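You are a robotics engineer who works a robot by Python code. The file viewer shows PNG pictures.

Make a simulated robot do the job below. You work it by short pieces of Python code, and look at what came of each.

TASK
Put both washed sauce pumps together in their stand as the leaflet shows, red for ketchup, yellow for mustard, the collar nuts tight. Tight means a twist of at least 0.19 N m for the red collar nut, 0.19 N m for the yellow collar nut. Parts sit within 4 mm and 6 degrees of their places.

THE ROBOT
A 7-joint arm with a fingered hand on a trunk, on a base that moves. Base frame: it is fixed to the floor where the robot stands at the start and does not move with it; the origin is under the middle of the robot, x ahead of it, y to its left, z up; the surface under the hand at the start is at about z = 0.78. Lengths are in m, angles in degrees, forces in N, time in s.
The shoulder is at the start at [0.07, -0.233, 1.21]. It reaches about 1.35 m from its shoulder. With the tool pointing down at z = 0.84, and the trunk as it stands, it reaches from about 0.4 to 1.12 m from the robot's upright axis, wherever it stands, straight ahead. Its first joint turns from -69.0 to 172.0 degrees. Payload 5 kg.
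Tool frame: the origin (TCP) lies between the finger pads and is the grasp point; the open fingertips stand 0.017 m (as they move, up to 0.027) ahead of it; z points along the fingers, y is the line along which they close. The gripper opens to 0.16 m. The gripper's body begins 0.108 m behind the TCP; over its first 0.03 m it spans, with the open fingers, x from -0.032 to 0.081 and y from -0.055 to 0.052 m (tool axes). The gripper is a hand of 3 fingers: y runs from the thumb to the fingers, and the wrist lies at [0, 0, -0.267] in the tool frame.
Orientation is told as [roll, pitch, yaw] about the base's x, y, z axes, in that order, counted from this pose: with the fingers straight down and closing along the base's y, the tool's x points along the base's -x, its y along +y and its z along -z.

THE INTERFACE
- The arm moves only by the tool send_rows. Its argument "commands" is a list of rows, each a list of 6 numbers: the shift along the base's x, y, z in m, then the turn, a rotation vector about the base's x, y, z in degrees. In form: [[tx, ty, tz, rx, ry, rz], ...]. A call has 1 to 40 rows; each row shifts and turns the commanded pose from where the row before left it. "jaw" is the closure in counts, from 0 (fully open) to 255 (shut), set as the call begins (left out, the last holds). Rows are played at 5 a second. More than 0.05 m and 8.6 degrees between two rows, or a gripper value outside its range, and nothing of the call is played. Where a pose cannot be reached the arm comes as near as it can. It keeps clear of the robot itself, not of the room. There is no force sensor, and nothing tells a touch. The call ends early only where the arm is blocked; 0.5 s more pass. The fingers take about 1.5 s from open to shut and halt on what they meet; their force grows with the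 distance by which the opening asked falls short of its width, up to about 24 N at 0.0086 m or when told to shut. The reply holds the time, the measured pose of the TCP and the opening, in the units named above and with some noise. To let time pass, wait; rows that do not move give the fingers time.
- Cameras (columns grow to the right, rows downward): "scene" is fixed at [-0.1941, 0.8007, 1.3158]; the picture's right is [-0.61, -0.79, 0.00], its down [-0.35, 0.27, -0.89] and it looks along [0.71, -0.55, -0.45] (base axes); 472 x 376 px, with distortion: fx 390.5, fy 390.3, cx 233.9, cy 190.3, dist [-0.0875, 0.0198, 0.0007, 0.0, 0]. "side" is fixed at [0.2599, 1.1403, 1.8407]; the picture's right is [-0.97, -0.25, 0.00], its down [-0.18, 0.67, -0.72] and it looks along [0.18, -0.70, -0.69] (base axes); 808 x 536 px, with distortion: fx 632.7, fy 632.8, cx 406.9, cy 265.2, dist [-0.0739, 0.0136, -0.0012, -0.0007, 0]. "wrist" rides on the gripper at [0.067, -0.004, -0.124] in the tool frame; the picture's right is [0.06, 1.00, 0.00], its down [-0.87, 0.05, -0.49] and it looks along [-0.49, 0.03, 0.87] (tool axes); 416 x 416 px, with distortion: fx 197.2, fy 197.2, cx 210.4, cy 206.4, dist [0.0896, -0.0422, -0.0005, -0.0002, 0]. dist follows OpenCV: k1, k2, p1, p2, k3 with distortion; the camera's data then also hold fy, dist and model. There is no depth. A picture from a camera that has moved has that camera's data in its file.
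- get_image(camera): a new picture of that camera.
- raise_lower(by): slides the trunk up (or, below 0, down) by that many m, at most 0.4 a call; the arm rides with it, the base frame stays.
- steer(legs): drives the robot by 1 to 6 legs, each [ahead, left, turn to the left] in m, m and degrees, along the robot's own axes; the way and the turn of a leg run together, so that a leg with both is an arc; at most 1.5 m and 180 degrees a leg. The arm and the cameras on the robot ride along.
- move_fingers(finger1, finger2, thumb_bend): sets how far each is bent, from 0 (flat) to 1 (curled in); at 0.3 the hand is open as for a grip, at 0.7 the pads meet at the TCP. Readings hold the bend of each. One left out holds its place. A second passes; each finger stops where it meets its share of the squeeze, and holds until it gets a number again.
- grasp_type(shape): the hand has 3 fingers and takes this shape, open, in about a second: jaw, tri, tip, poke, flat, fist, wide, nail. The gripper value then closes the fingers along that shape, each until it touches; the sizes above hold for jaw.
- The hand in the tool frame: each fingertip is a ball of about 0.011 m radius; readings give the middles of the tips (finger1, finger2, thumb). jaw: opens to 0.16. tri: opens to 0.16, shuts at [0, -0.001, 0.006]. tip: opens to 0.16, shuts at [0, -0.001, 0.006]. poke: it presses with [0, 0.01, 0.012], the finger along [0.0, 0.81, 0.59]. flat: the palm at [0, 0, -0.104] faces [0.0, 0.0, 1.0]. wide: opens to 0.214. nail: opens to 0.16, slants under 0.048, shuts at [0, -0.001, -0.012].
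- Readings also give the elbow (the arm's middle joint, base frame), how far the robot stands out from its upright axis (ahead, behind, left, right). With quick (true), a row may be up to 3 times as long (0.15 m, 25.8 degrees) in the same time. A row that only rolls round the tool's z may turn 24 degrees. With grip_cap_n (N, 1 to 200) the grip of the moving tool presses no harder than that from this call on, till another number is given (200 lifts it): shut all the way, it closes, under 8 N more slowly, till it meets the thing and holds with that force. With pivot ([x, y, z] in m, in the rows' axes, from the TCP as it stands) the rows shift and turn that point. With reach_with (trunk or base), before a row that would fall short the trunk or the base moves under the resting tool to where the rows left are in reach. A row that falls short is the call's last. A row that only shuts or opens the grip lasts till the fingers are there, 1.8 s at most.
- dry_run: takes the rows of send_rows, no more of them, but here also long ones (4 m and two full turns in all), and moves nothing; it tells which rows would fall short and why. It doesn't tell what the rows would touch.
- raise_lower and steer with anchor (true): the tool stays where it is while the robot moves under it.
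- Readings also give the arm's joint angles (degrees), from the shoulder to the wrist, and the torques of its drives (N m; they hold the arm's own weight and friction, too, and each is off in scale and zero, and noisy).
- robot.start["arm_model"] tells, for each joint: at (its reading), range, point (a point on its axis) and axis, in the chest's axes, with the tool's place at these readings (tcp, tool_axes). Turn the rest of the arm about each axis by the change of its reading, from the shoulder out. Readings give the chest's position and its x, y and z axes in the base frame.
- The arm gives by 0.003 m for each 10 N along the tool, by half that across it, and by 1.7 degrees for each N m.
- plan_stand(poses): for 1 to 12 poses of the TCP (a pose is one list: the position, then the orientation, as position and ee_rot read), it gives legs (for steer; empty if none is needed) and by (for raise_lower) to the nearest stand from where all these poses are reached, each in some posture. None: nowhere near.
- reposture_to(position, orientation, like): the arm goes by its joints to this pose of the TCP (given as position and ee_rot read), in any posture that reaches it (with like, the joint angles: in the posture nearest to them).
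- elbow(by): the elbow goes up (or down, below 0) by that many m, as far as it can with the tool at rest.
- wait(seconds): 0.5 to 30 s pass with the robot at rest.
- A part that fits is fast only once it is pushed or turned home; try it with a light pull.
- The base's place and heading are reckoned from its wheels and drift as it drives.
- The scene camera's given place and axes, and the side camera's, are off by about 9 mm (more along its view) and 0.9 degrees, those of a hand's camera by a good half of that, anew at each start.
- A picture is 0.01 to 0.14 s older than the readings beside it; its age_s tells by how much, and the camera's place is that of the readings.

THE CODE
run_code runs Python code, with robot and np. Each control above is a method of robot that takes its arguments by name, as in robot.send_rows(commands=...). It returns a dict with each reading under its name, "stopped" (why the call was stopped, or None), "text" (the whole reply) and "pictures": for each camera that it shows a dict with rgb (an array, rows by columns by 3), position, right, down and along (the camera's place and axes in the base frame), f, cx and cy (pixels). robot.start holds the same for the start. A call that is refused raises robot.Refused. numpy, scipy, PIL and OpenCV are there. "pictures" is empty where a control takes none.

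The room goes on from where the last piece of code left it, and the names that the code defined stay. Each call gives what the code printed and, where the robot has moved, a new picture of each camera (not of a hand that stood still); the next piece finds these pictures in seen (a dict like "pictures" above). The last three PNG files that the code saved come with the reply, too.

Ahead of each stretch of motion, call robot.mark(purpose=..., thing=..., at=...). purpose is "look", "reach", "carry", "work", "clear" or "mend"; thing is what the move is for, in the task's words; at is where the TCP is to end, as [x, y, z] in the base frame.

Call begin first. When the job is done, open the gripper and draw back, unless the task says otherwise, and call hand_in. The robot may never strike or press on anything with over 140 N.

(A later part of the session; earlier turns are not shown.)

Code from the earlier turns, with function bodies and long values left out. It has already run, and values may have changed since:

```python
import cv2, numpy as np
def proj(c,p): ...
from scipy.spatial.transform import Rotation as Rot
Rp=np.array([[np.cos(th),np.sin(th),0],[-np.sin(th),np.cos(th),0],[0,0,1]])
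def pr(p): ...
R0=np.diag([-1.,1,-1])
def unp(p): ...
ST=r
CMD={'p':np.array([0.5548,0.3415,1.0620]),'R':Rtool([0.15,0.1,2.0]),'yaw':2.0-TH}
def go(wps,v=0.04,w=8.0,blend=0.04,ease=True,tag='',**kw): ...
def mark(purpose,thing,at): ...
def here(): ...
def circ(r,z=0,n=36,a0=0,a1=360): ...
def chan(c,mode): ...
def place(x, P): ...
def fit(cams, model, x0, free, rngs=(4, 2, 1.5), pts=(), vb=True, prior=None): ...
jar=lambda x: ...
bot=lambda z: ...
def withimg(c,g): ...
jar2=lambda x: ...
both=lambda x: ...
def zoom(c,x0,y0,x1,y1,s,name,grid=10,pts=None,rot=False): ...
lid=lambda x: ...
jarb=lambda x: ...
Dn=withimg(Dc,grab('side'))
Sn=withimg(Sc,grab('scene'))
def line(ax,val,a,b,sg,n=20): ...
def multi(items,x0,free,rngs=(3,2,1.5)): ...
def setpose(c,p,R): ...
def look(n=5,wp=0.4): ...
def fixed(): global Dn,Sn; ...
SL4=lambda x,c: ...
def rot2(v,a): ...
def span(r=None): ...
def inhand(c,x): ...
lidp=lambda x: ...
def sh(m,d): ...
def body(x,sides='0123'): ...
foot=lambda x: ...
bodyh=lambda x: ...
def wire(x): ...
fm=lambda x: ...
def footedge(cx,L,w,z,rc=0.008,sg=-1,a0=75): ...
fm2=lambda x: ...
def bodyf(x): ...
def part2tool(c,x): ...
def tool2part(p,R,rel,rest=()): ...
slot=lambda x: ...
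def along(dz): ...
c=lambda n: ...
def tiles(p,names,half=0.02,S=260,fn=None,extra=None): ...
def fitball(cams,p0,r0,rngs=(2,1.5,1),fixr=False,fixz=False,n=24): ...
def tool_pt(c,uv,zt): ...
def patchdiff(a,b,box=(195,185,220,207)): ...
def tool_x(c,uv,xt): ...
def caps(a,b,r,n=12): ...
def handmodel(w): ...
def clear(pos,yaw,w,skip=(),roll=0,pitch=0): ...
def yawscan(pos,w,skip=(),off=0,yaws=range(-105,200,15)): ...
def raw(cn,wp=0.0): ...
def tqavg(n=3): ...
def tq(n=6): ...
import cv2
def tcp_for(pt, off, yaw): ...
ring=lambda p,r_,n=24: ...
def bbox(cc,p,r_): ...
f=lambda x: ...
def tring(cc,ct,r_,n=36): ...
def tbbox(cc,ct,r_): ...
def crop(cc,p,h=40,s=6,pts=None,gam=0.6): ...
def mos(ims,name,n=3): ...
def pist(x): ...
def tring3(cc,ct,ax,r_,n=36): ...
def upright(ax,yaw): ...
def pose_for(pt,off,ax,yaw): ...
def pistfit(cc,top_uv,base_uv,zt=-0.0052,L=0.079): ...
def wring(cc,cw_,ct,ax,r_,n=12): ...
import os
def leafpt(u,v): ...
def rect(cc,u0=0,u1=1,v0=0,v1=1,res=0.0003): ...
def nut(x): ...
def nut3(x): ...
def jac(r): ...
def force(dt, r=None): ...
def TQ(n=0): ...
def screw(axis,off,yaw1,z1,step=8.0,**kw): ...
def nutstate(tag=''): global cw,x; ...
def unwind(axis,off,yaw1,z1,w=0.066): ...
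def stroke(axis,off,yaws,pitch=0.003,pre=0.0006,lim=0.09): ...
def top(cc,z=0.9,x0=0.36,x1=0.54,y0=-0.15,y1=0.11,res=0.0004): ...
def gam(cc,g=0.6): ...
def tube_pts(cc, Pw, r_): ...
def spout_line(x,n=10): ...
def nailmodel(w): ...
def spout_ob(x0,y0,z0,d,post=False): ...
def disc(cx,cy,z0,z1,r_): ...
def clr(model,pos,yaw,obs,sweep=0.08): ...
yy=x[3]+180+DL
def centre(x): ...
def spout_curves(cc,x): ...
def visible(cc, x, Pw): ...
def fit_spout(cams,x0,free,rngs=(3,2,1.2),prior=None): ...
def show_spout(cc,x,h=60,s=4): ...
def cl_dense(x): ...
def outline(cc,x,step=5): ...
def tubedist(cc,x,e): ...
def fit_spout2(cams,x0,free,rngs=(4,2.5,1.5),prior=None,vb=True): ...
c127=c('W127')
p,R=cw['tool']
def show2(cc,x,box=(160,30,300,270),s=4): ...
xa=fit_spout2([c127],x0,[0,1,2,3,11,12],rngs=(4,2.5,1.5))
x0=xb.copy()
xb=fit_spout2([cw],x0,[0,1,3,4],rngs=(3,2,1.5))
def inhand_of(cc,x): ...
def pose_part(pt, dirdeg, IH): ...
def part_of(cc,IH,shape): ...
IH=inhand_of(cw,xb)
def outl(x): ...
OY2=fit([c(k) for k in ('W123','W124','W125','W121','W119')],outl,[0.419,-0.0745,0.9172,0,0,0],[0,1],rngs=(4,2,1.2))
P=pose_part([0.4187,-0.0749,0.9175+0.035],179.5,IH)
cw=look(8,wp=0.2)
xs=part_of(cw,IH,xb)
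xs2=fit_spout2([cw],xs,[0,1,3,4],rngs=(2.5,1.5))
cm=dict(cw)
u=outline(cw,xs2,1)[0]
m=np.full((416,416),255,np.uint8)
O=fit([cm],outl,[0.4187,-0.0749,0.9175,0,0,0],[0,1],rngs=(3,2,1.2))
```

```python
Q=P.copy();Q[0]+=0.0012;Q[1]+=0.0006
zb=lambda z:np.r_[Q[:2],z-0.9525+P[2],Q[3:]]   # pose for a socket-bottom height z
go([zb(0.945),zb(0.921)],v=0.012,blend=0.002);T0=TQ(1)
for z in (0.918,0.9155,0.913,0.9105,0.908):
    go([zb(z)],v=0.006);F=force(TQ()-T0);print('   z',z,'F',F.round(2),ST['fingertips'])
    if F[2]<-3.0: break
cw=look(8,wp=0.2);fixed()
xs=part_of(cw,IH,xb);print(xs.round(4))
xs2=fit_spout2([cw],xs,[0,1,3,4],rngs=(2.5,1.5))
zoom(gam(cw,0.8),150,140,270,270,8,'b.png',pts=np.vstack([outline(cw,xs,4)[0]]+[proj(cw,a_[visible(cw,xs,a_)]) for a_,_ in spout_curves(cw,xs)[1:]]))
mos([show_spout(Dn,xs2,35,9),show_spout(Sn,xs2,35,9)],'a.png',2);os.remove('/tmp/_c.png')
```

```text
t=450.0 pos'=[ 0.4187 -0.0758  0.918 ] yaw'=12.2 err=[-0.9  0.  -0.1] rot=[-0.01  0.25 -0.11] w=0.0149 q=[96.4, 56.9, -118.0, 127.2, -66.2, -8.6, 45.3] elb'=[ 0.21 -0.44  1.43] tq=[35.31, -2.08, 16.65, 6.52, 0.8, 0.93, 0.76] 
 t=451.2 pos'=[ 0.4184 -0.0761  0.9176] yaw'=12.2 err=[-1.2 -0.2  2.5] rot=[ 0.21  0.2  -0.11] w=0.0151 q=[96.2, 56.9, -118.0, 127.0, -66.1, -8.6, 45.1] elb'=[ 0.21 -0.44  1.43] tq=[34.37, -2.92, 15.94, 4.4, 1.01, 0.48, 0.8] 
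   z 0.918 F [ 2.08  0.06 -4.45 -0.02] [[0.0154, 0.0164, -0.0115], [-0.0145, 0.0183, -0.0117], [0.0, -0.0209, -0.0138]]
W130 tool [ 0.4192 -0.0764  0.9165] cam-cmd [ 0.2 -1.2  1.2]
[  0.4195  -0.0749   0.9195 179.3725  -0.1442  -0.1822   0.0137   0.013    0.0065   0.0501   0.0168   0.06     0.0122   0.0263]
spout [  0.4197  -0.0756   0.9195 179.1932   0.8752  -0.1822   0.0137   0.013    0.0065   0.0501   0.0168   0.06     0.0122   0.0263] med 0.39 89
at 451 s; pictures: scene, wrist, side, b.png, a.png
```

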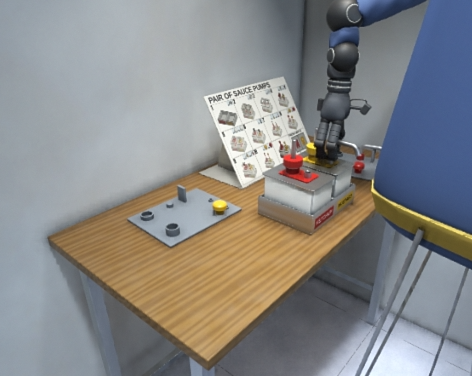

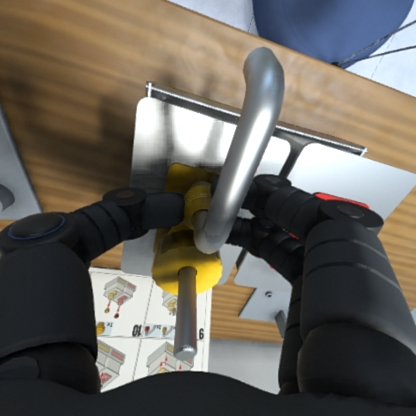

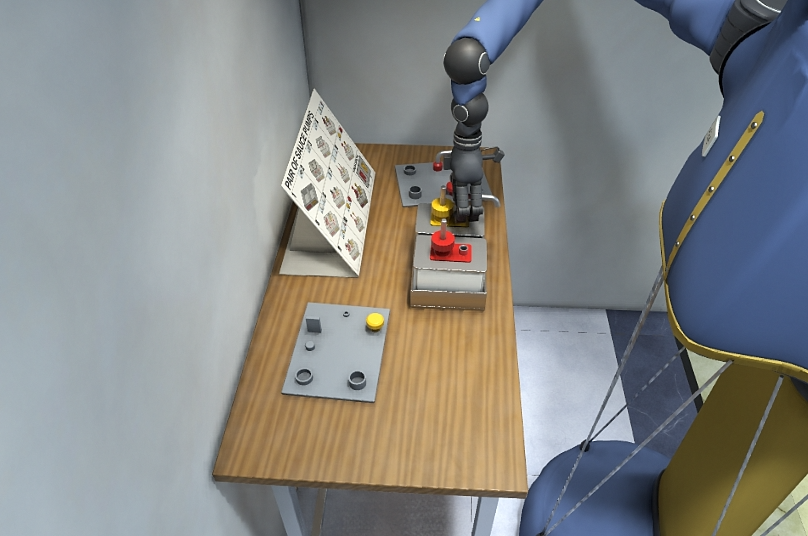

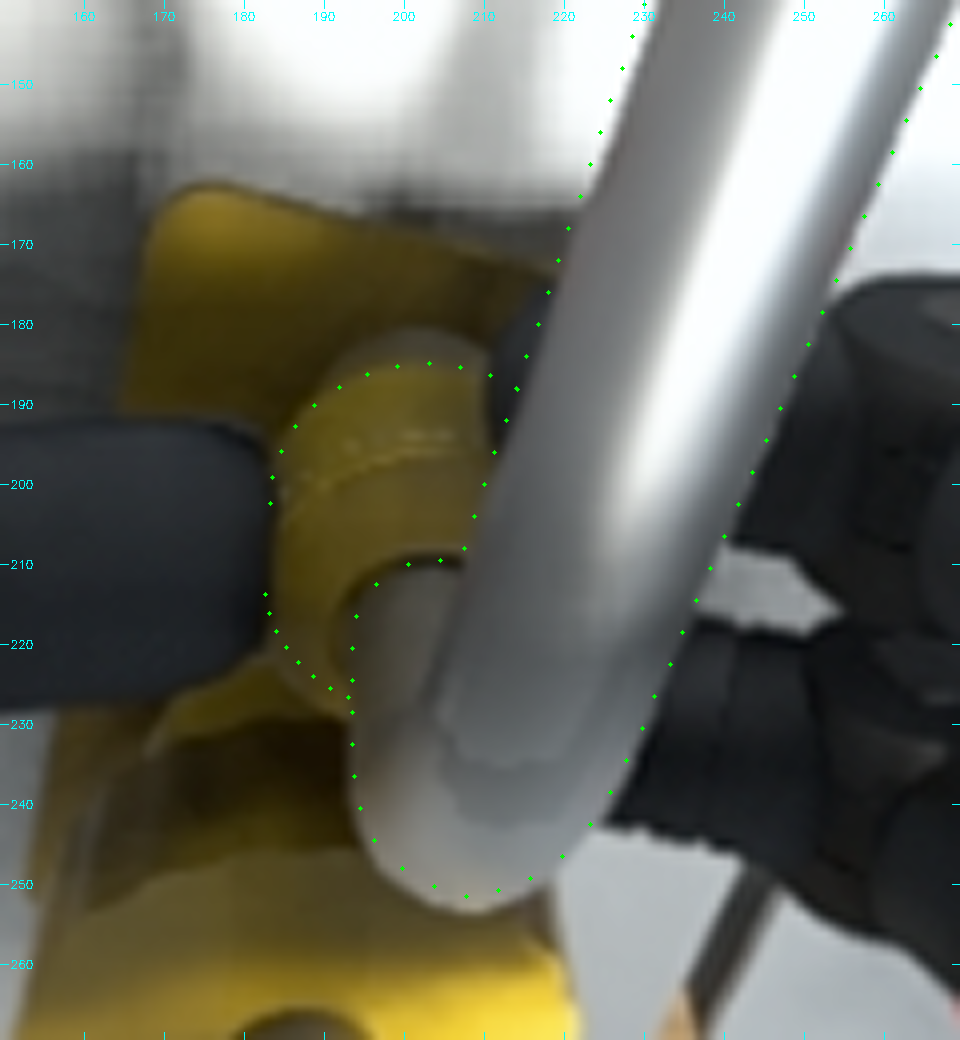

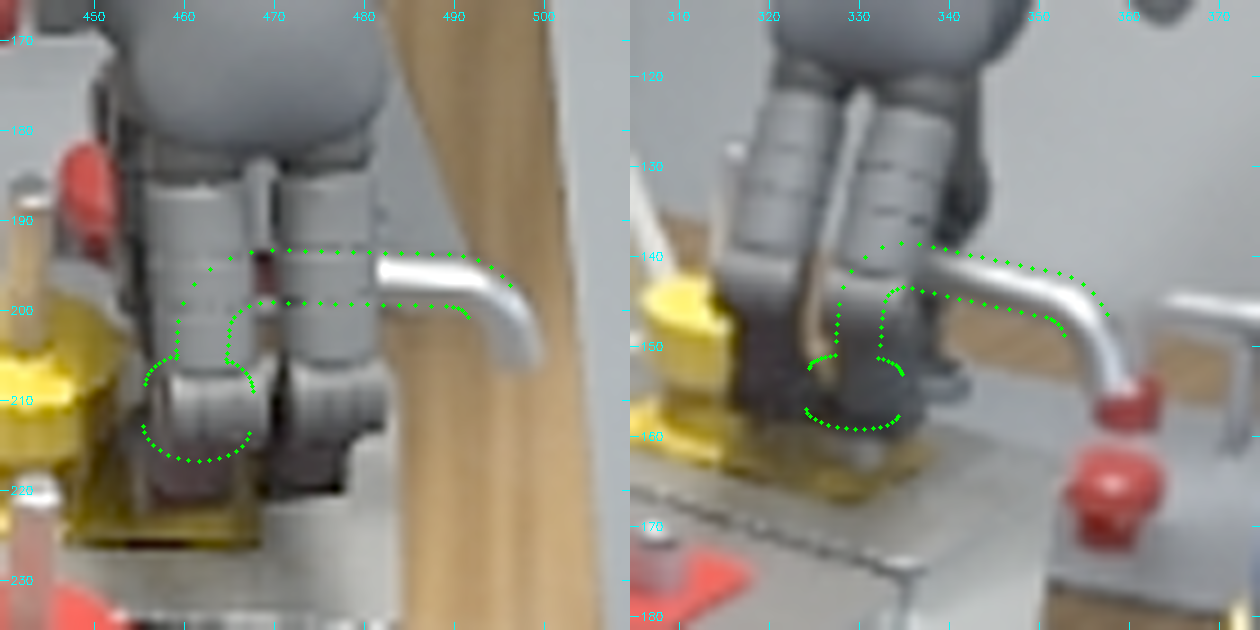

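```python
def lowfit(cc,p0,z,r_,a0,a1):
    o=pr(cc['position'])-np.array([p0[0],p0[1],z]);an=np.degrees(np.arctan2(o[1],o[0]))
    return fit([cc],lambda x:[(*circ(r_,0,20,an+a0,an+a1),'c',0)],[p0[0],p0[1],z,0,0,0],[0,1],rngs=(2.5,1.5,1))
b129=lowfit(c('W129'),[0.420,-0.0754],0.904,0.0098,-70,70)
b130=lowfit(cw,[0.420,-0.0754],0.904,0.0098,-50,35)
s130=lowfit(cw,[0.4195,-0.075],0.9190,0.0137,-75,25)
s129=lowfit(c('W129'),[0.4195,-0.076],0.9514,0.0137,-75,25)
zoom(gam(cw,0.55),175,170,225,210,20,'b.png',pts=np.vstack([proj(cw,ring(b130[:3],0.0098,36)),proj(cw,ring(s130[:3],0.0137,36))]))
```

```text
fit [ 0.4207 -0.0754  0.904   0.      0.      0.    ] med 0.12 n 20 in 20
fit [ 0.4192 -0.0752  0.904   0.      0.      0.    ] med 0.12 n 20 in 20
fit [ 0.4198 -0.0753  0.919   0.      0.      0.    ] med 0.11 n 15 in 14
fit [ 0.4195 -0.0762  0.9514  0.      0.      0.    ] med 0.22 n 14 in 13
at 451 s; pictures: b.png
```

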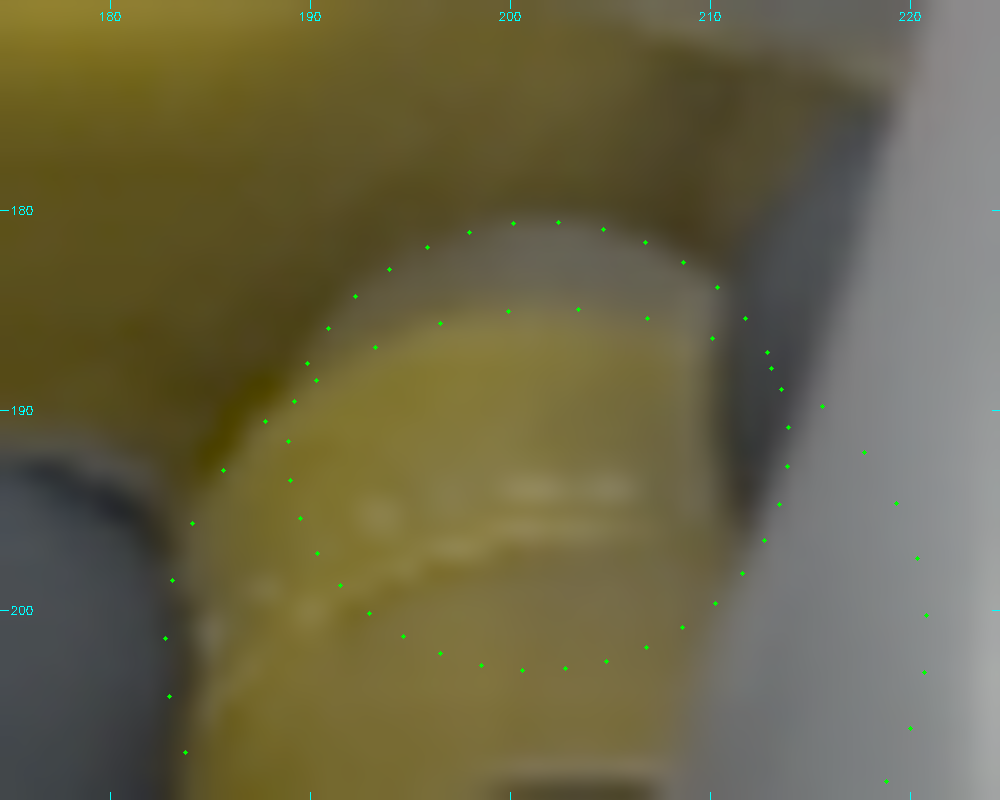

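```python
print(here()); print(zb(0.918)); print(CMD)
```

```text
[ 0.41963357 -0.07584458  0.91505222 12.21497518]
[ 0.41963357 -0.07584458  0.91505222 12.21497518  4.05658438 -1.04803227]
{'p': array([0.42631333, 0.01008358, 0.91505222]), 'R': array([[-0.91470112, -0.40395655, -0.01187306],
       [-0.40371687,  0.9120397 ,  0.07208522],
       [-0.01829059,  0.07072978, -0.99732781]]), 'yaw': np.float64(12.21497517789433), 'rp': (np.float64(4.056584381695916), np.float64(-1.0480322723330764))}
at 451 s; pictures: none, as the robot has not moved
```

```python
mark('work','yellow spout',zb(0.904))
print(T0, force(TQ()-T0))
r=go([zb(0.914)],v=0.01,grip_cap_n=24);print(force(TQ(1)-T0).round(2), r['fingertips'])
cw=look(4)
x1=part_of(cw,IH,xb);print(x1.round(4))
x2=fit_spout2([cw],x1,[2,4]);x3=fit_spout2([cw],x1,[0,1,3,4])
mos([crop(cw,[0.42,-0.0755,0.915],h=70,s=5),show_spout(cw,x1,h=70,s=5)],'/tmp/a.png',2);os.remove('/tmp/_c.png')
```

```text
[35.61  -2.005 16.475  6.215  0.705  0.95   0.78 ] [ 2.08075318  0.0591615  -4.44828229 -0.01910159]
 t=451.8 pos'=[ 0.4197 -0.0764  0.9112] yaw'=12.2 err=[ 0.1 -0.5  0.1] rot=[-0.03  0.35 -0.21] w=0.0146 q=[96.1, 56.6, -119.1, 126.6, -65.0, -9.2, 44.8] elb'=[ 0.21 -0.43  1.43] tq=[35.59, -1.97, 16.66, 6.04, 0.92, 0.77, 0.82] 
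[ 0.17  0.08 -0.51 -0.04] [[0.0154, 0.0164, -0.0115], [-0.0145, 0.0183, -0.0117], [-0.0001, -0.0208, -0.0137]]
W131 tool [ 0.4199 -0.0763  0.9112] cam-cmd [ 0.7 -1.   0.3]
[  0.4202  -0.0748   0.9141 179.3786   0.0226  -0.1499   0.0137   0.013    0.0065   0.0501   0.0168   0.06     0.0122   0.0263]
spout [  0.4202  -0.0748   0.9126 179.3786   0.9249  -0.1499   0.0137   0.013    0.0065   0.0501   0.0168   0.06     0.0122   0.0263] med 0.38 89
spout [  0.4205  -0.0755   0.9141 178.6623   0.6609  -0.1499   0.0137   0.013    0.0065   0.0501   0.0168   0.06     0.0122   0.0263] med 0.46 92
at 452 s; pictures: scene, wrist, side, a.png
```

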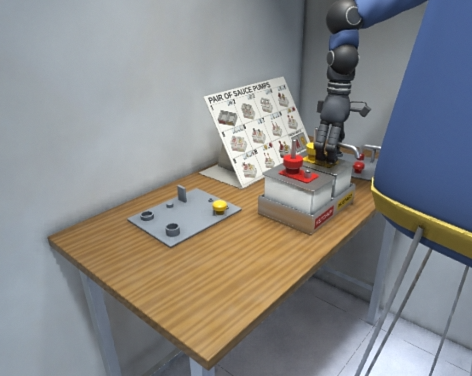

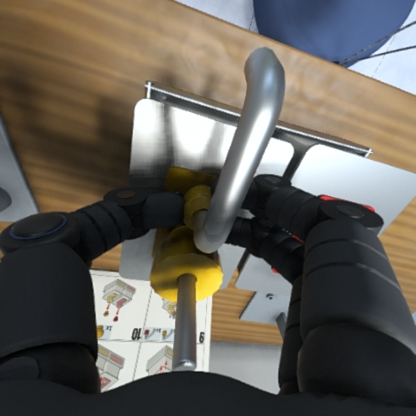

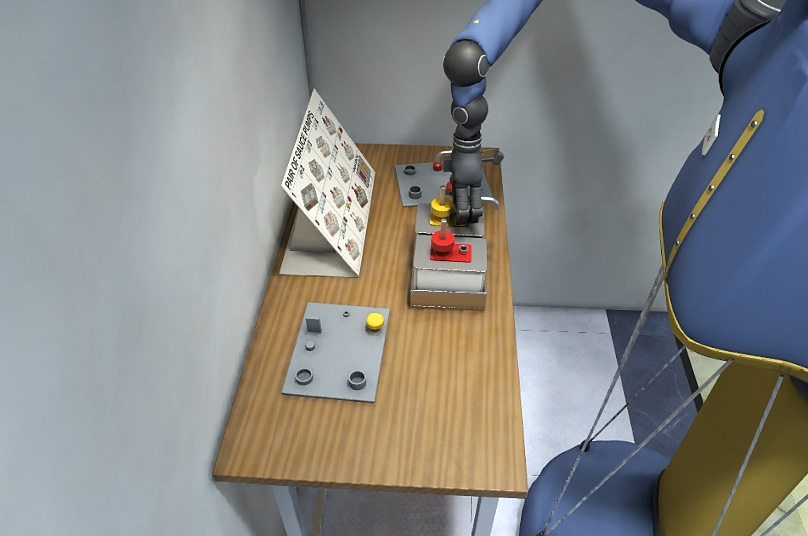

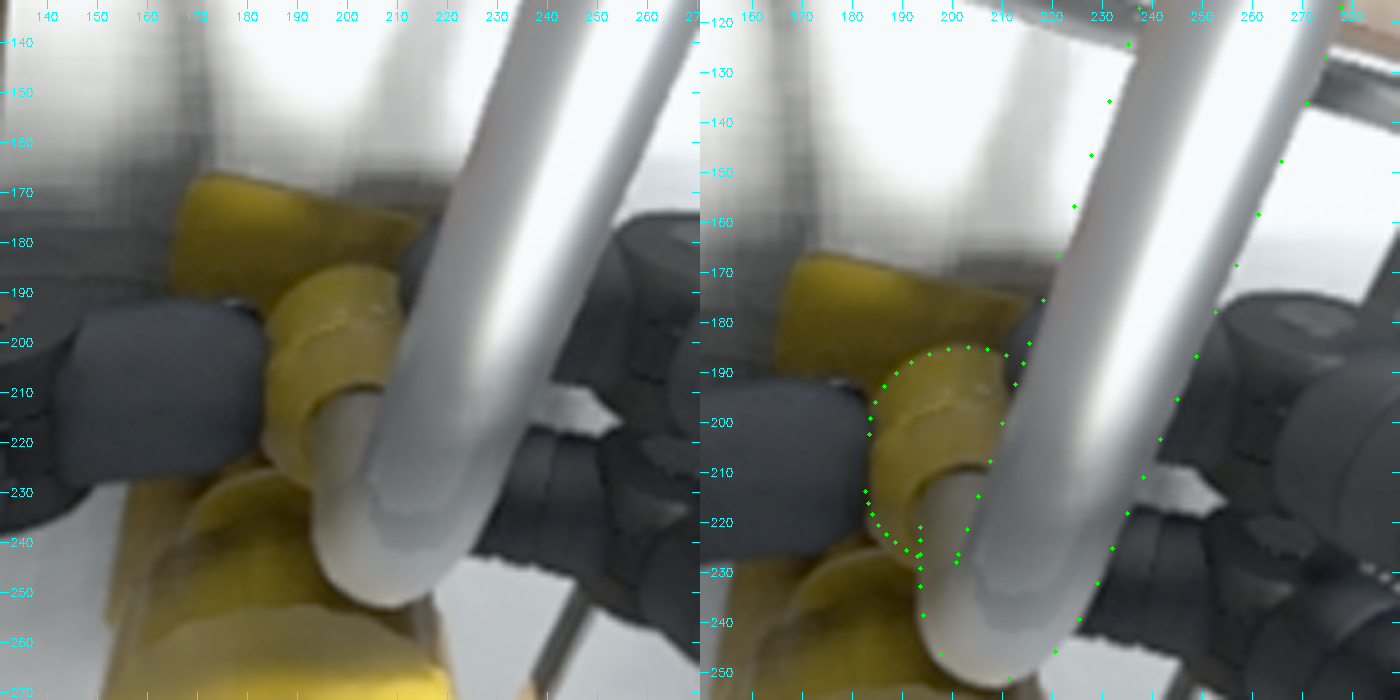

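```python
r=go([zb(0.908)],v=0.012);f=force(TQ(1)-T0);print(f.round(2), r['fingertips'])
if f[2]>-8:
    r=go([zb(0.905)],v=0.01);f=force(TQ(1)-T0);print(f.round(2), r['fingertips'])
cw=look(4)
x1=part_of(cw,IH,xb);print(x1.round(4))
x2=fit_spout2([cw],x1,[2,4]);x3=fit_spout2([cw],x1,[0,1,3,4])
mos([crop(cw,[0.42,-0.0755,0.915],h=70,s=5),show_spout(cw,x1,h=70,s=5)],'/tmp/a.png',2);os.remove('/tmp/_c.png')
```

```text
t=453.1 pos'=[ 0.4198 -0.0766  0.9056] yaw'=12.2 err=[ 0.1 -0.7  0.5] rot=[-0.01  0.25 -0.21] w=0.0142 q=[95.6, 56.5, -119.2, 126.4, -64.7, -9.7, 44.6] elb'=[ 0.21 -0.43  1.43] tq=[33.93, -1.83, 15.36, 6.88, 0.62, 1.34, 0.81] 
[-1.03  0.71 -2.39 -0.01] [[0.0154, 0.0164, -0.0115], [-0.0145, 0.0183, -0.0117], [-0.0001, -0.0208, -0.0137]]
 t=454.0 pos'=[ 0.4193 -0.0758  0.9053] yaw'=12.2 err=[-0.3  0.1  3.2] rot=[-0.03  0.35 -0.21] w=0.0146 q=[95.5, 56.4, -119.1, 126.3, -64.7, -9.7, 44.6] elb'=[ 0.21 -0.43  1.43] tq=[31.83, -3.85, 14.52, 6.62, 1.48, 1.43, 0.75] 
[-0.31  2.7  -7.04  0.02] [[0.0154, 0.0164, -0.0115], [-0.0145, 0.0183, -0.0117], [-0.0001, -0.0208, -0.0137]]
W132 tool [ 0.4192 -0.0762  0.9039] cam-cmd [-1.  -1.2  3. ]
[  0.4195  -0.0746   0.9069 179.347   -0.0199  -0.2032   0.0137   0.013    0.0065   0.0501   0.0168   0.06     0.0122   0.0263]
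spout [  0.4195  -0.0746   0.9064 179.347    0.8893  -0.2032   0.0137   0.013    0.0065   0.0501   0.0168   0.06     0.0122   0.0263] med 0.42 94
spout [  0.4197  -0.0751   0.9069 178.6349   0.6851  -0.2032   0.0137   0.013    0.0065   0.0501   0.0168   0.06     0.0122   0.0263] med 0.34 89
at 454 s; pictures: scene, wrist, side, a.png
```

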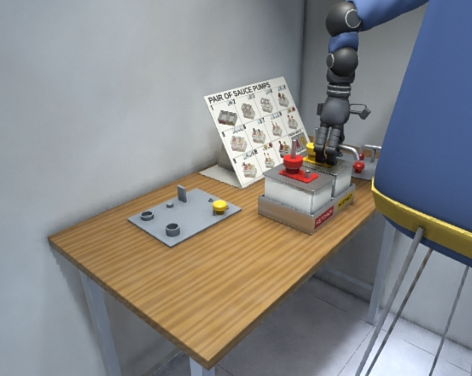

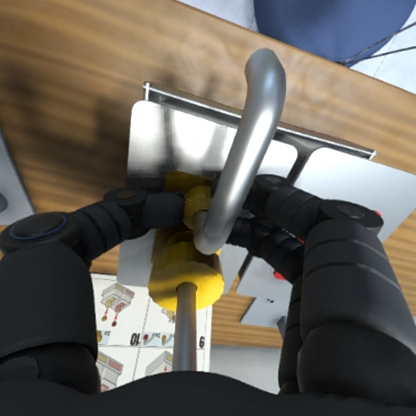

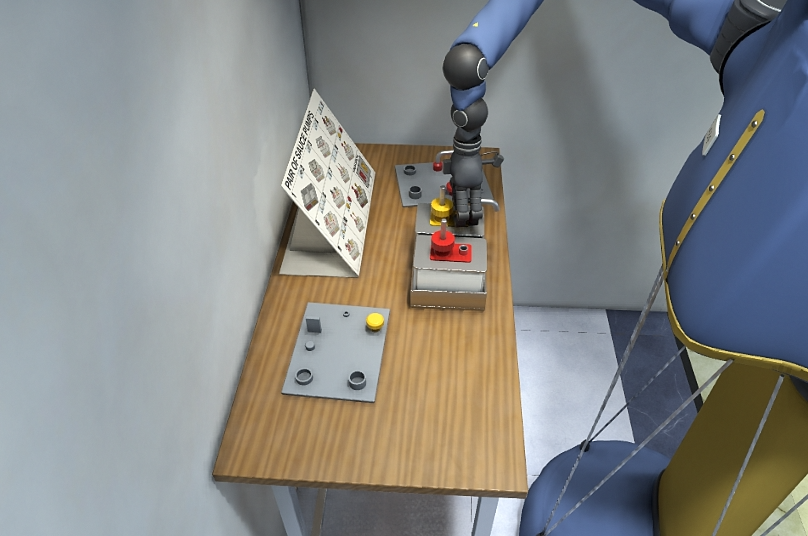

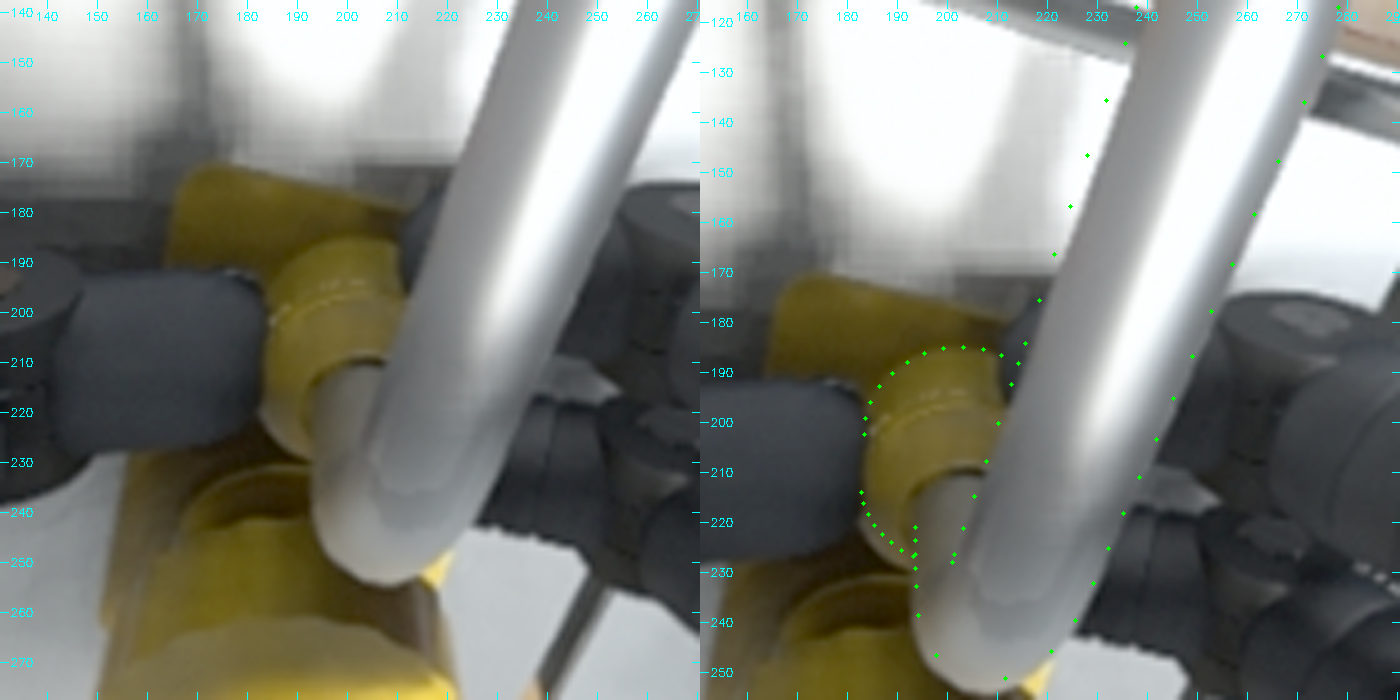

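```python
for z in (0.902,0.899):
    r=go([zb(z)],v=0.01);f=force(TQ(1)-T0);print(f.round(2), r['fingertips'])
    if f[2]<-22: break
cw=look(4,wp=0)
x1=part_of(cw,IH,xb);print(x1.round(4))
x2=fit_spout2([cw],x1,[2,4]);x3=fit_spout2([cw],x1,[0,1,3,4])
mos([crop(cw,[0.42,-0.0755,0.915],h=70,s=5),show_spout(cw,x1,h=70,s=5)],'/tmp/a.png',2);os.remove('/tmp/_c.png')
```

```text
t=454.8 pos'=[ 0.4193 -0.0758  0.9051] yaw'=12.2 err=[-0.3  0.1  6. ] rot=[-0.03  0.35 -0.21] w=0.0147 q=[95.4, 56.4, -119.1, 126.2, -64.7, -9.7, 44.5] elb'=[ 0.22 -0.44  1.43] tq=[29.23, -3.61, 13.17, 6.01, 1.69, 0.97, 0.75] 
[  1.62   3.28 -12.54  -0.  ] [[0.0154, 0.0164, -0.0115], [-0.0145, 0.0183, -0.0117], [-0.0001, -0.0208, -0.0137]]
 t=456.0 pos'=[ 0.4194 -0.0759  0.9036] yaw'=12.2 err=[-0.2 -0.   7.5] rot=[ 0.01  0.15 -0.11] w=0.0163 q=[95.2, 56.5, -119.1, 126.0, -64.5, -9.7, 44.2] elb'=[ 0.21 -0.43  1.43] tq=[27.36, -2.01, 10.87, 3.4, 0.88, 0.19, 0.72] 
[  2.69   0.1  -19.32   0.01] [[0.015, 0.0164, -0.0129], [-0.0144, 0.0186, -0.0125], [-0.0003, -0.0209, -0.0146]]
W133 tool [ 0.4194 -0.0759  0.9033] cam-cmd [-0.2  0.   6.9]
[  0.4197  -0.0743   0.9062 179.3597  -0.1198  -0.1981   0.0137   0.013    0.0065   0.0501   0.0168   0.06     0.0122   0.0263]
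spout [  0.4197  -0.0743   0.9068 179.3597   0.8869  -0.1981   0.0137   0.013    0.0065   0.0501   0.0168   0.06     0.0122   0.0263] med 0.45 96
spout [  0.4204  -0.0749   0.9062 178.6578   1.226   -0.1981   0.0137   0.013    0.0065   0.0501   0.0168   0.06     0.0122   0.0263] med 0.24 90
at 456 s; pictures: scene, wrist, side, a.png
```

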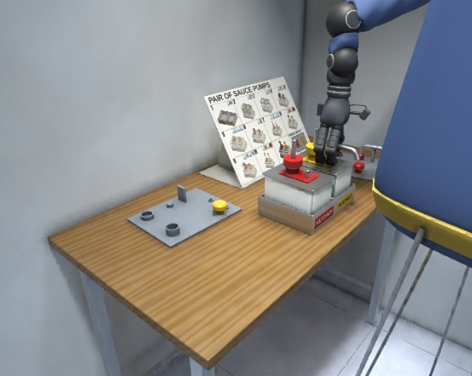

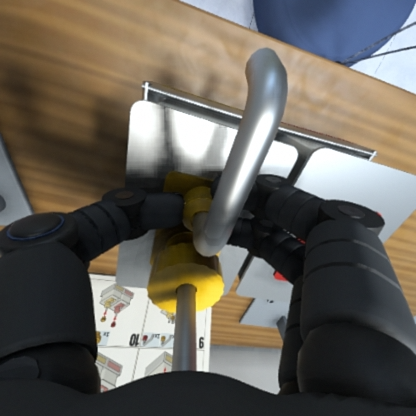

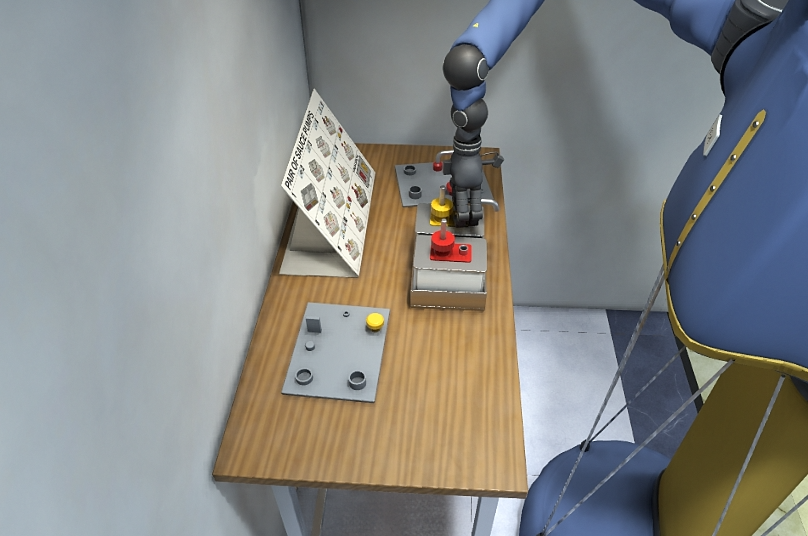

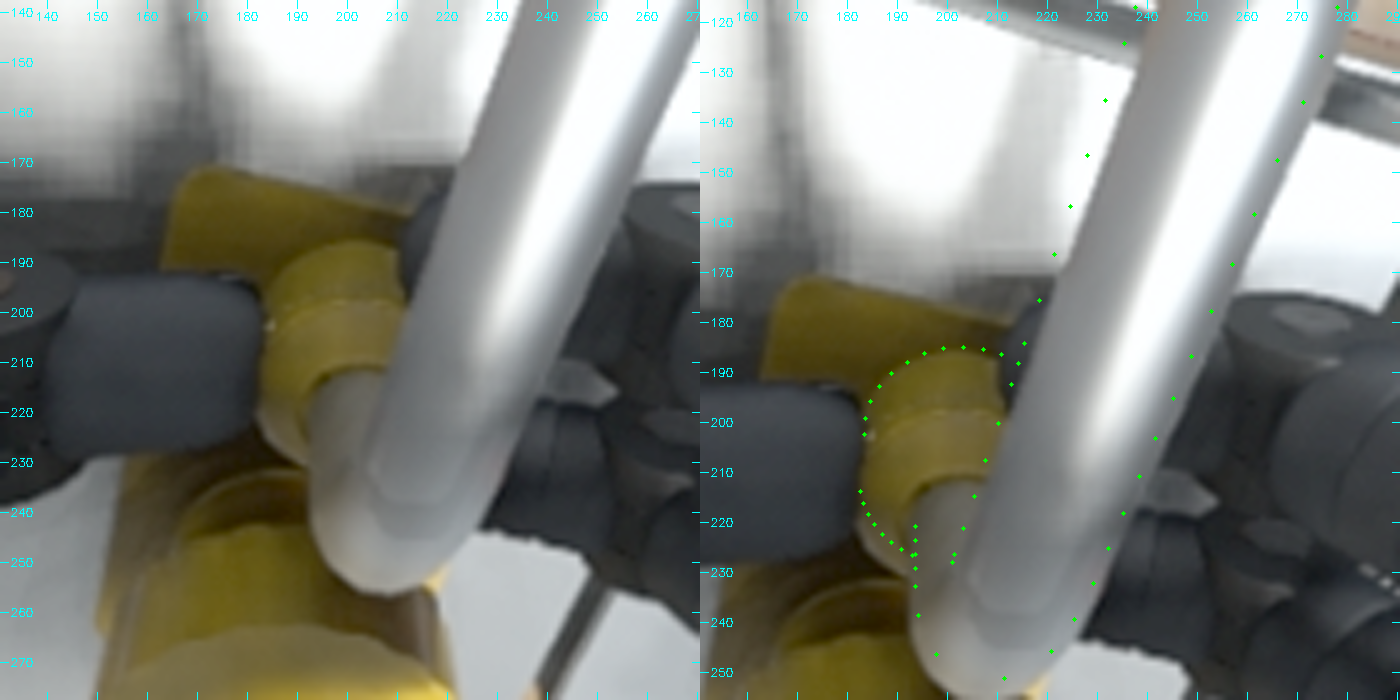

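```python
for n in ['W126','W127','W128','W129','W130','W131','W132','W133']:
    cc=c(n);print(n,pr(cc['tool'][0]).round(4),pr(cc['position']).round(4))
ims=[crop(c(n),[0.42,-0.0755,0.906],h=35,s=10,gam=0.5) for n in ['W127','W128','W129','W130','W132','W133']]
mos(ims,'/tmp/a.png',3);os.remove('/tmp/_c.png')
```

```text
W126 [0.7347 0.2331 0.8628] [0.7462 0.166  0.9898]
W127 [0.7384 0.2325 0.7891] [0.7493 0.1651 0.9161]
W128 [0.7368 0.2325 0.8161] [0.7475 0.1651 0.943 ]
W129 [ 0.4191 -0.0776  0.9489] [ 0.3523 -0.0984  1.0749]
W130 [ 0.4192 -0.0764  0.9165] [ 0.3524 -0.0975  1.0425]
W131 [ 0.4199 -0.0763  0.9112] [ 0.3529 -0.097   1.0371]
W132 [ 0.4192 -0.0762  0.9039] [ 0.3524 -0.0969  1.0299]
W133 [ 0.4194 -0.0759  0.9033] [ 0.3526 -0.0969  1.0292]
at 456 s; pictures: none, as the robot has not moved
```

View /tmp/a.png

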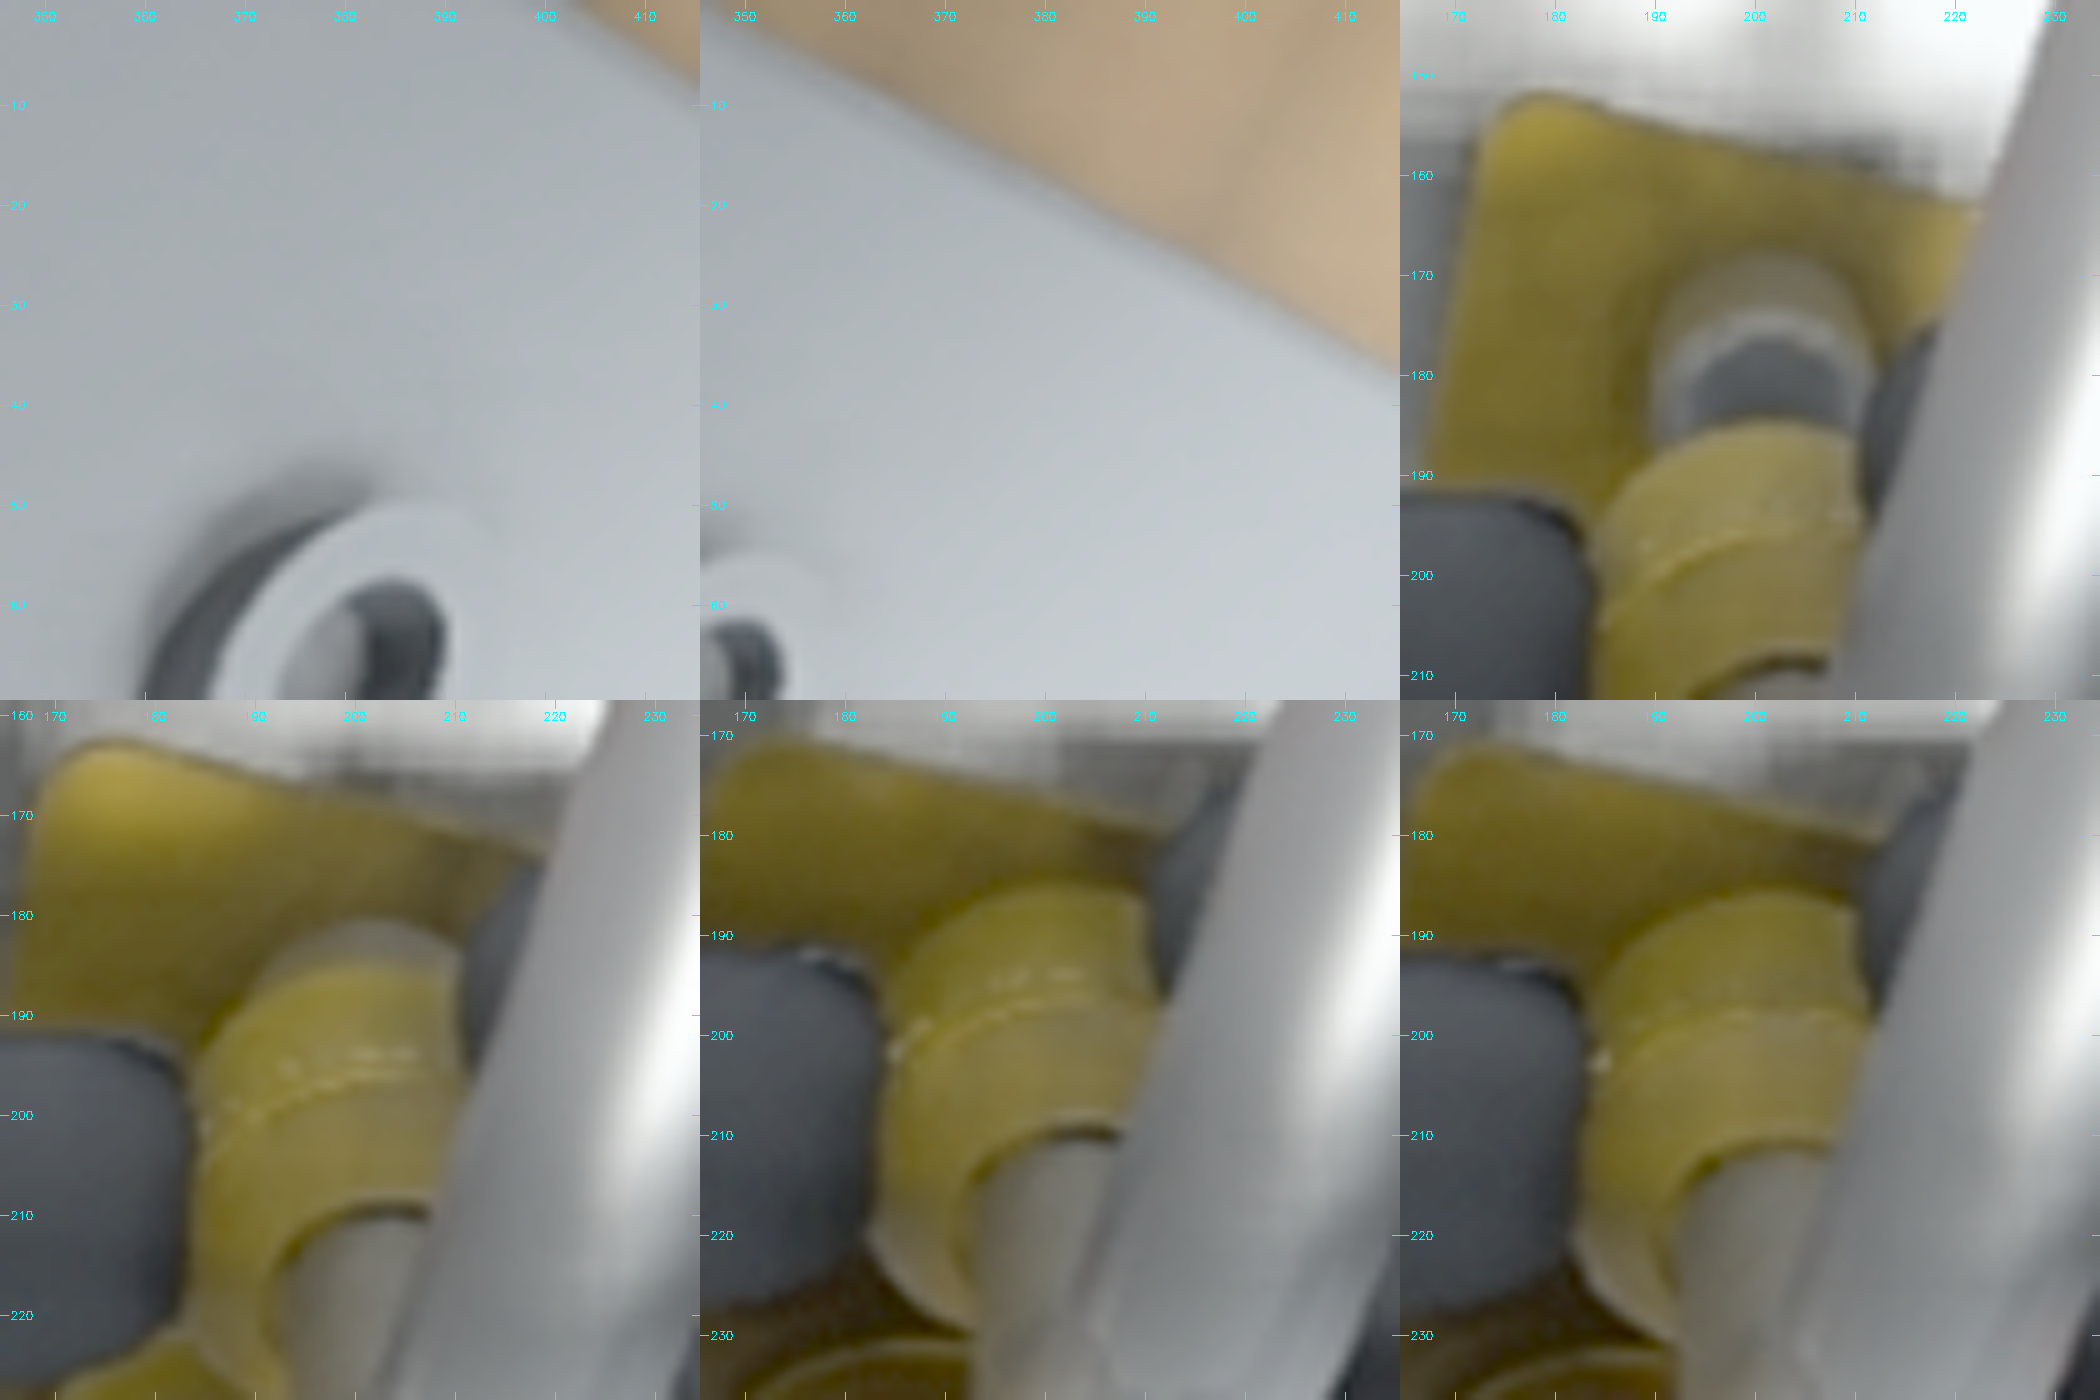

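```python
from scipy.ndimage import map_coordinates,gaussian_filter1d
def prof(cc,y,z,x0,x1,dy=0.001):
    xs=np.arange(x0,x1,0.0001);acc=0
    for yy in (y-dy,y,y+dy):
        u=proj(cc,np.array([unp([x,yy,z]) for x in xs]))
        acc=acc+np.stack([map_coordinates(cc['rgb'][...,k].astype(float),[u[:,1],u[:,0]],order=3) for k in range(3)],1)/3
    return xs,acc
import matplotlib
```

```text
Traceback (most recent call last):
  File "code172", line 8, in <module>
    import matplotlib
ModuleNotFoundError: No module named 'matplotlib'
at 456 s; pictures: none, as the robot has not moved
```

```python
from scipy.ndimage import map_coordinates,gaussian_filter1d
from scipy.signal import find_peaks
def prof(cc,y,z,x0,x1,dy=0.001):
    xs=np.arange(x0,x1,0.0001);acc=0
    for yy in (y-dy,y,y+dy):
        u=proj(cc,np.array([unp([x,yy,z]) for x in xs]))
        acc=acc+np.stack([map_coordinates(cc['rgb'][...,k].astype(float),[u[:,1],u[:,0]],order=3) for k in range(3)],1)/3
    return xs,acc
for n in ['W129','W130','W131','W132','W133']:
    xs,a=prof(c(n),-0.0765,0.904,0.395,0.430)
    g=np.linalg.norm(gaussian_filter1d(a,2,axis=0,order=1),axis=1);pk,_=find_peaks(g,height=0.3)
    print(n,[(round(xs[i],4),round(g[i],1)) for i in pk])
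```

```text
W129 [(np.float64(0.3957), np.float64(1.7)), (np.float64(0.3978), np.float64(3.2)), (np.float64(0.3994), np.float64(4.5)), (np.float64(0.401), np.float64(3.5)), (np.float64(0.4055), np.float64(0.5)), (np.float64(0.4087), np.float64(0.6)), (np.float64(0.4109), np.float64(1.2)), (np.float64(0.4163), np.float64(2.6)), (np.float64(0.4189), np.float64(2.9)), (np.float64(0.4227), np.float64(0.3)), (np.float64(0.4245), np.float64(0.3)), (np.float64(0.4286), np.float64(3.9))]
W130 [(np.float64(0.3955), np.float64(4.0)), (np.float64(0.3973), np.float64(7.2)), (np.float64(0.4013), np.float64(1.9)), (np.float64(0.4043), np.float64(0.3)), (np.float64(0.4056), np.float64(0.4)), (np.float64(0.4078), np.float64(0.5)), (np.float64(0.4095), np.float64(2.7)), (np.float64(0.4131), np.float64(1.6)), (np.float64(0.4153), np.float64(0.4)), (np.float64(0.4186), np.float64(0.3)), (np.float64(0.4203), np.float64(1.2)), (np.float64(0.4214), np.float64(1.0)), (np.float64(0.4223), np.float64(0.8)), (np.float64(0.4231), np.float64(0.6)), (np.float64(0.4246), np.float64(2.1)), (np.float64(0.4258), np.float64(0.7))]
W131 [(np.float64(0.3961), np.float64(5.6)), (np.float64(0.3973), np.float64(3.3)), (np.float64(0.401), np.float64(1.1)), (np.float64(0.4018), np.float64(0.8)), (np.float64(0.4029), np.float64(1.1)), (np.float64(0.4043), np.float64(0.6)), (np.float64(0.4075), np.float64(0.6)), (np.float64(0.411), np.float64(2.8)), (np.float64(0.415), np.float64(0.3)), (np.float64(0.4167), np.float64(0.4)), (np.float64(0.4187), np.float64(0.9)), (np.float64(0.4196), np.float64(0.3)), (np.float64(0.4203), np.float64(0.8)), (np.float64(0.4214), np.float64(1.9)), (np.float64(0.4229), np.float64(0.3)), (np.float64(0.4287), np.float64(0.4))]
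W132 [(np.float64(0.3963), np.float64(6.8)), (np.float64(0.3987), np.float64(0.6)), (np.float64(0.401), np.float64(0.9)), (np.float64(0.4024), np.float64(3.0)), (np.float64(0.4075), np.float64(2.3)), (np.float64(0.4109), np.float64(0.6)), (np.float64(0.4139), np.float64(2.0)), (np.float64(0.4149), np.float64(1.4)), (np.float64(0.4159), np.float64(0.6)), (np.float64(0.4176), np.float64(1.3)), (np.float64(0.4187), np.float64(0.6)), (np.float64(0.4202), np.float64(0.3)), (np.float64(0.4238), np.float64(0.3)), (np.float64(0.4279), np.float64(1.4)), (np.float64(0.4289), np.float64(1.3))]
W133 [(np.float64(0.3963), np.float64(6.1)), (np.float64(0.3979), np.float64(1.5)), (np.float64(0.4014), np.float64(1.0)), (np.float64(0.4028), np.float64(3.0)), (np.float64(0.408), np.float64(2.9)), (np.float64(0.4112), np.float64(0.4)), (np.float64(0.4163), np.float64(0.3)), (np.float64(0.4174), np.float64(2.4)), (np.float64(0.4185), np.float64(0.7)), (np.float64(0.4195), np.float64(0.6)), (np.float64(0.4272), np.float64(0.3)), (np.float64(0.4295), np.float64(2.3))]
at 456 s; pictures: none, as the robot has not moved
```

```python
r=go([zb(0.9105)],v=0.015);f=force(TQ(1)-T0);print(f.round(2), r['fingertips'])
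cw=look(5,wp=0.2)
for n in [cw['name']]:
    xs,a=prof(c(n),-0.0765,0.904,0.390,0.430)
    g=np.linalg.norm(gaussian_filter1d(a,2,axis=0,order=1),axis=1);pk,_=find_peaks(g,height=0.5)
    print(n,[(float(round(xs[i],4)),float(round(g[i],1))) for i in pk])
ims=[crop(c(n),[0.425,-0.0755,0.906],h=70,s=5,gam=0.5) for n in ['W131','W132',cw['name']]]
mos(ims,'/tmp/a.png',3);os.remove('/tmp/_c.png')
```

```text
t=456.9 pos'=[ 0.4191 -0.0756  0.905 ] yaw'=12.2 err=[-0.6  0.2 -2.6] rot=[ 0.07  0.37 -0.21] w=0.0145 q=[95.4, 56.6, -118.8, 126.3, -65.0, -9.4, 44.6] elb'=[ 0.21 -0.43  1.43] tq=[37.41, -2.81, 17.54, 6.56, 0.87, 1.08, 0.65] 
[-0.02  0.01  3.17  0.06] [[0.0142, 0.0164, -0.0118], [-0.015, 0.0178, -0.0118], [-0.0003, -0.0209, -0.0146]]
W134 tool [ 0.4196 -0.0756  0.9063] cam-cmd [ 0.4  0.4 -0.7]
W134 [(0.3904, 0.6), (0.3927, 2.4), (0.3942, 4.5), (0.3963, 6.2), (0.3995, 0.6), (0.4023, 2.2), (0.4037, 3.9), (0.4091, 3.0), (0.416, 1.2), (0.4173, 1.1), (0.4191, 2.2), (0.4202, 2.7), (0.4213, 0.8), (0.4253, 0.5)]
at 458 s; pictures: scene, wrist, side
```

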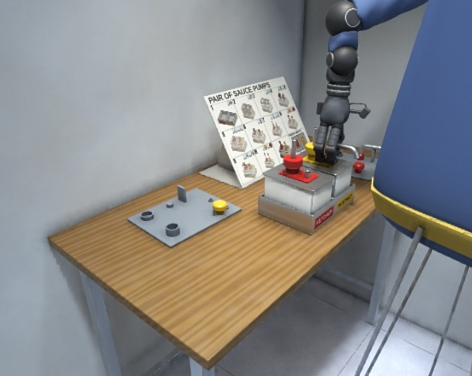

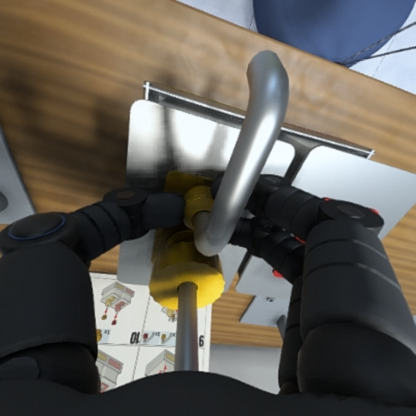

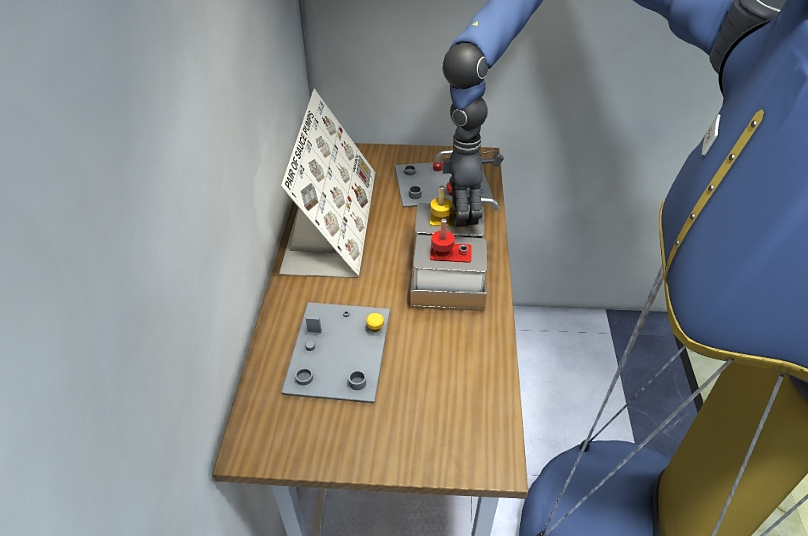

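```python
r=go([zb(0.913)],v=0.012);f=force(TQ(1)-T0);print(f.round(2), r['fingertips'])
cw=look(5,wp=0.0)
def pk_(cc,y,x0=0.390,x1=0.425,z=0.904):
    xs,a=prof(cc,y,z,x0,x1)
    g=np.linalg.norm(gaussian_filter1d(a,2,axis=0,order=1),axis=1);pk,_=find_peaks(g,height=0.5)
    print(cc['name'],[(float(round(xs[i],4)),float(round(g[i],1))) for i in pk])
pk_(cw,-0.0765)
ims=[crop(c(n),[0.425,-0.0755,0.906],h=70,s=5,gam=0.5) for n in ['W132','W134',cw['name']]]
mos(ims,'/tmp/b.png',3);os.remove('/tmp/_c.png')
```

```text
t=458.1 pos'=[ 0.4194 -0.0768  0.9094] yaw'=12.2 err=[-0.2 -1.  -0.7] rot=[-0.05  0.45 -0.21] w=0.014 q=[95.6, 56.6, -118.6, 126.5, -65.3, -9.2, 44.8] elb'=[ 0.21 -0.43  1.43] tq=[37.26, -2.89, 18.3, 6.2, 0.69, 0.94, 0.76] 
[ 0.11 -0.12  3.82  0.02] [[0.0142, 0.0164, -0.0118], [-0.0149, 0.0187, -0.0108], [-0.0003, -0.0209, -0.0146]]
W135 tool [ 0.42   -0.0766  0.9095] cam-cmd [ 0.9 -0.6 -0.5]
W135 [(0.3939, 2.9), (0.3955, 4.8), (0.3976, 4.0), (0.4006, 0.7), (0.4039, 2.9), (0.4054, 4.5), (0.4109, 3.5), (0.4189, 0.6), (0.4209, 1.4), (0.422, 1.3)]
at 459 s; pictures: scene, wrist, side
```

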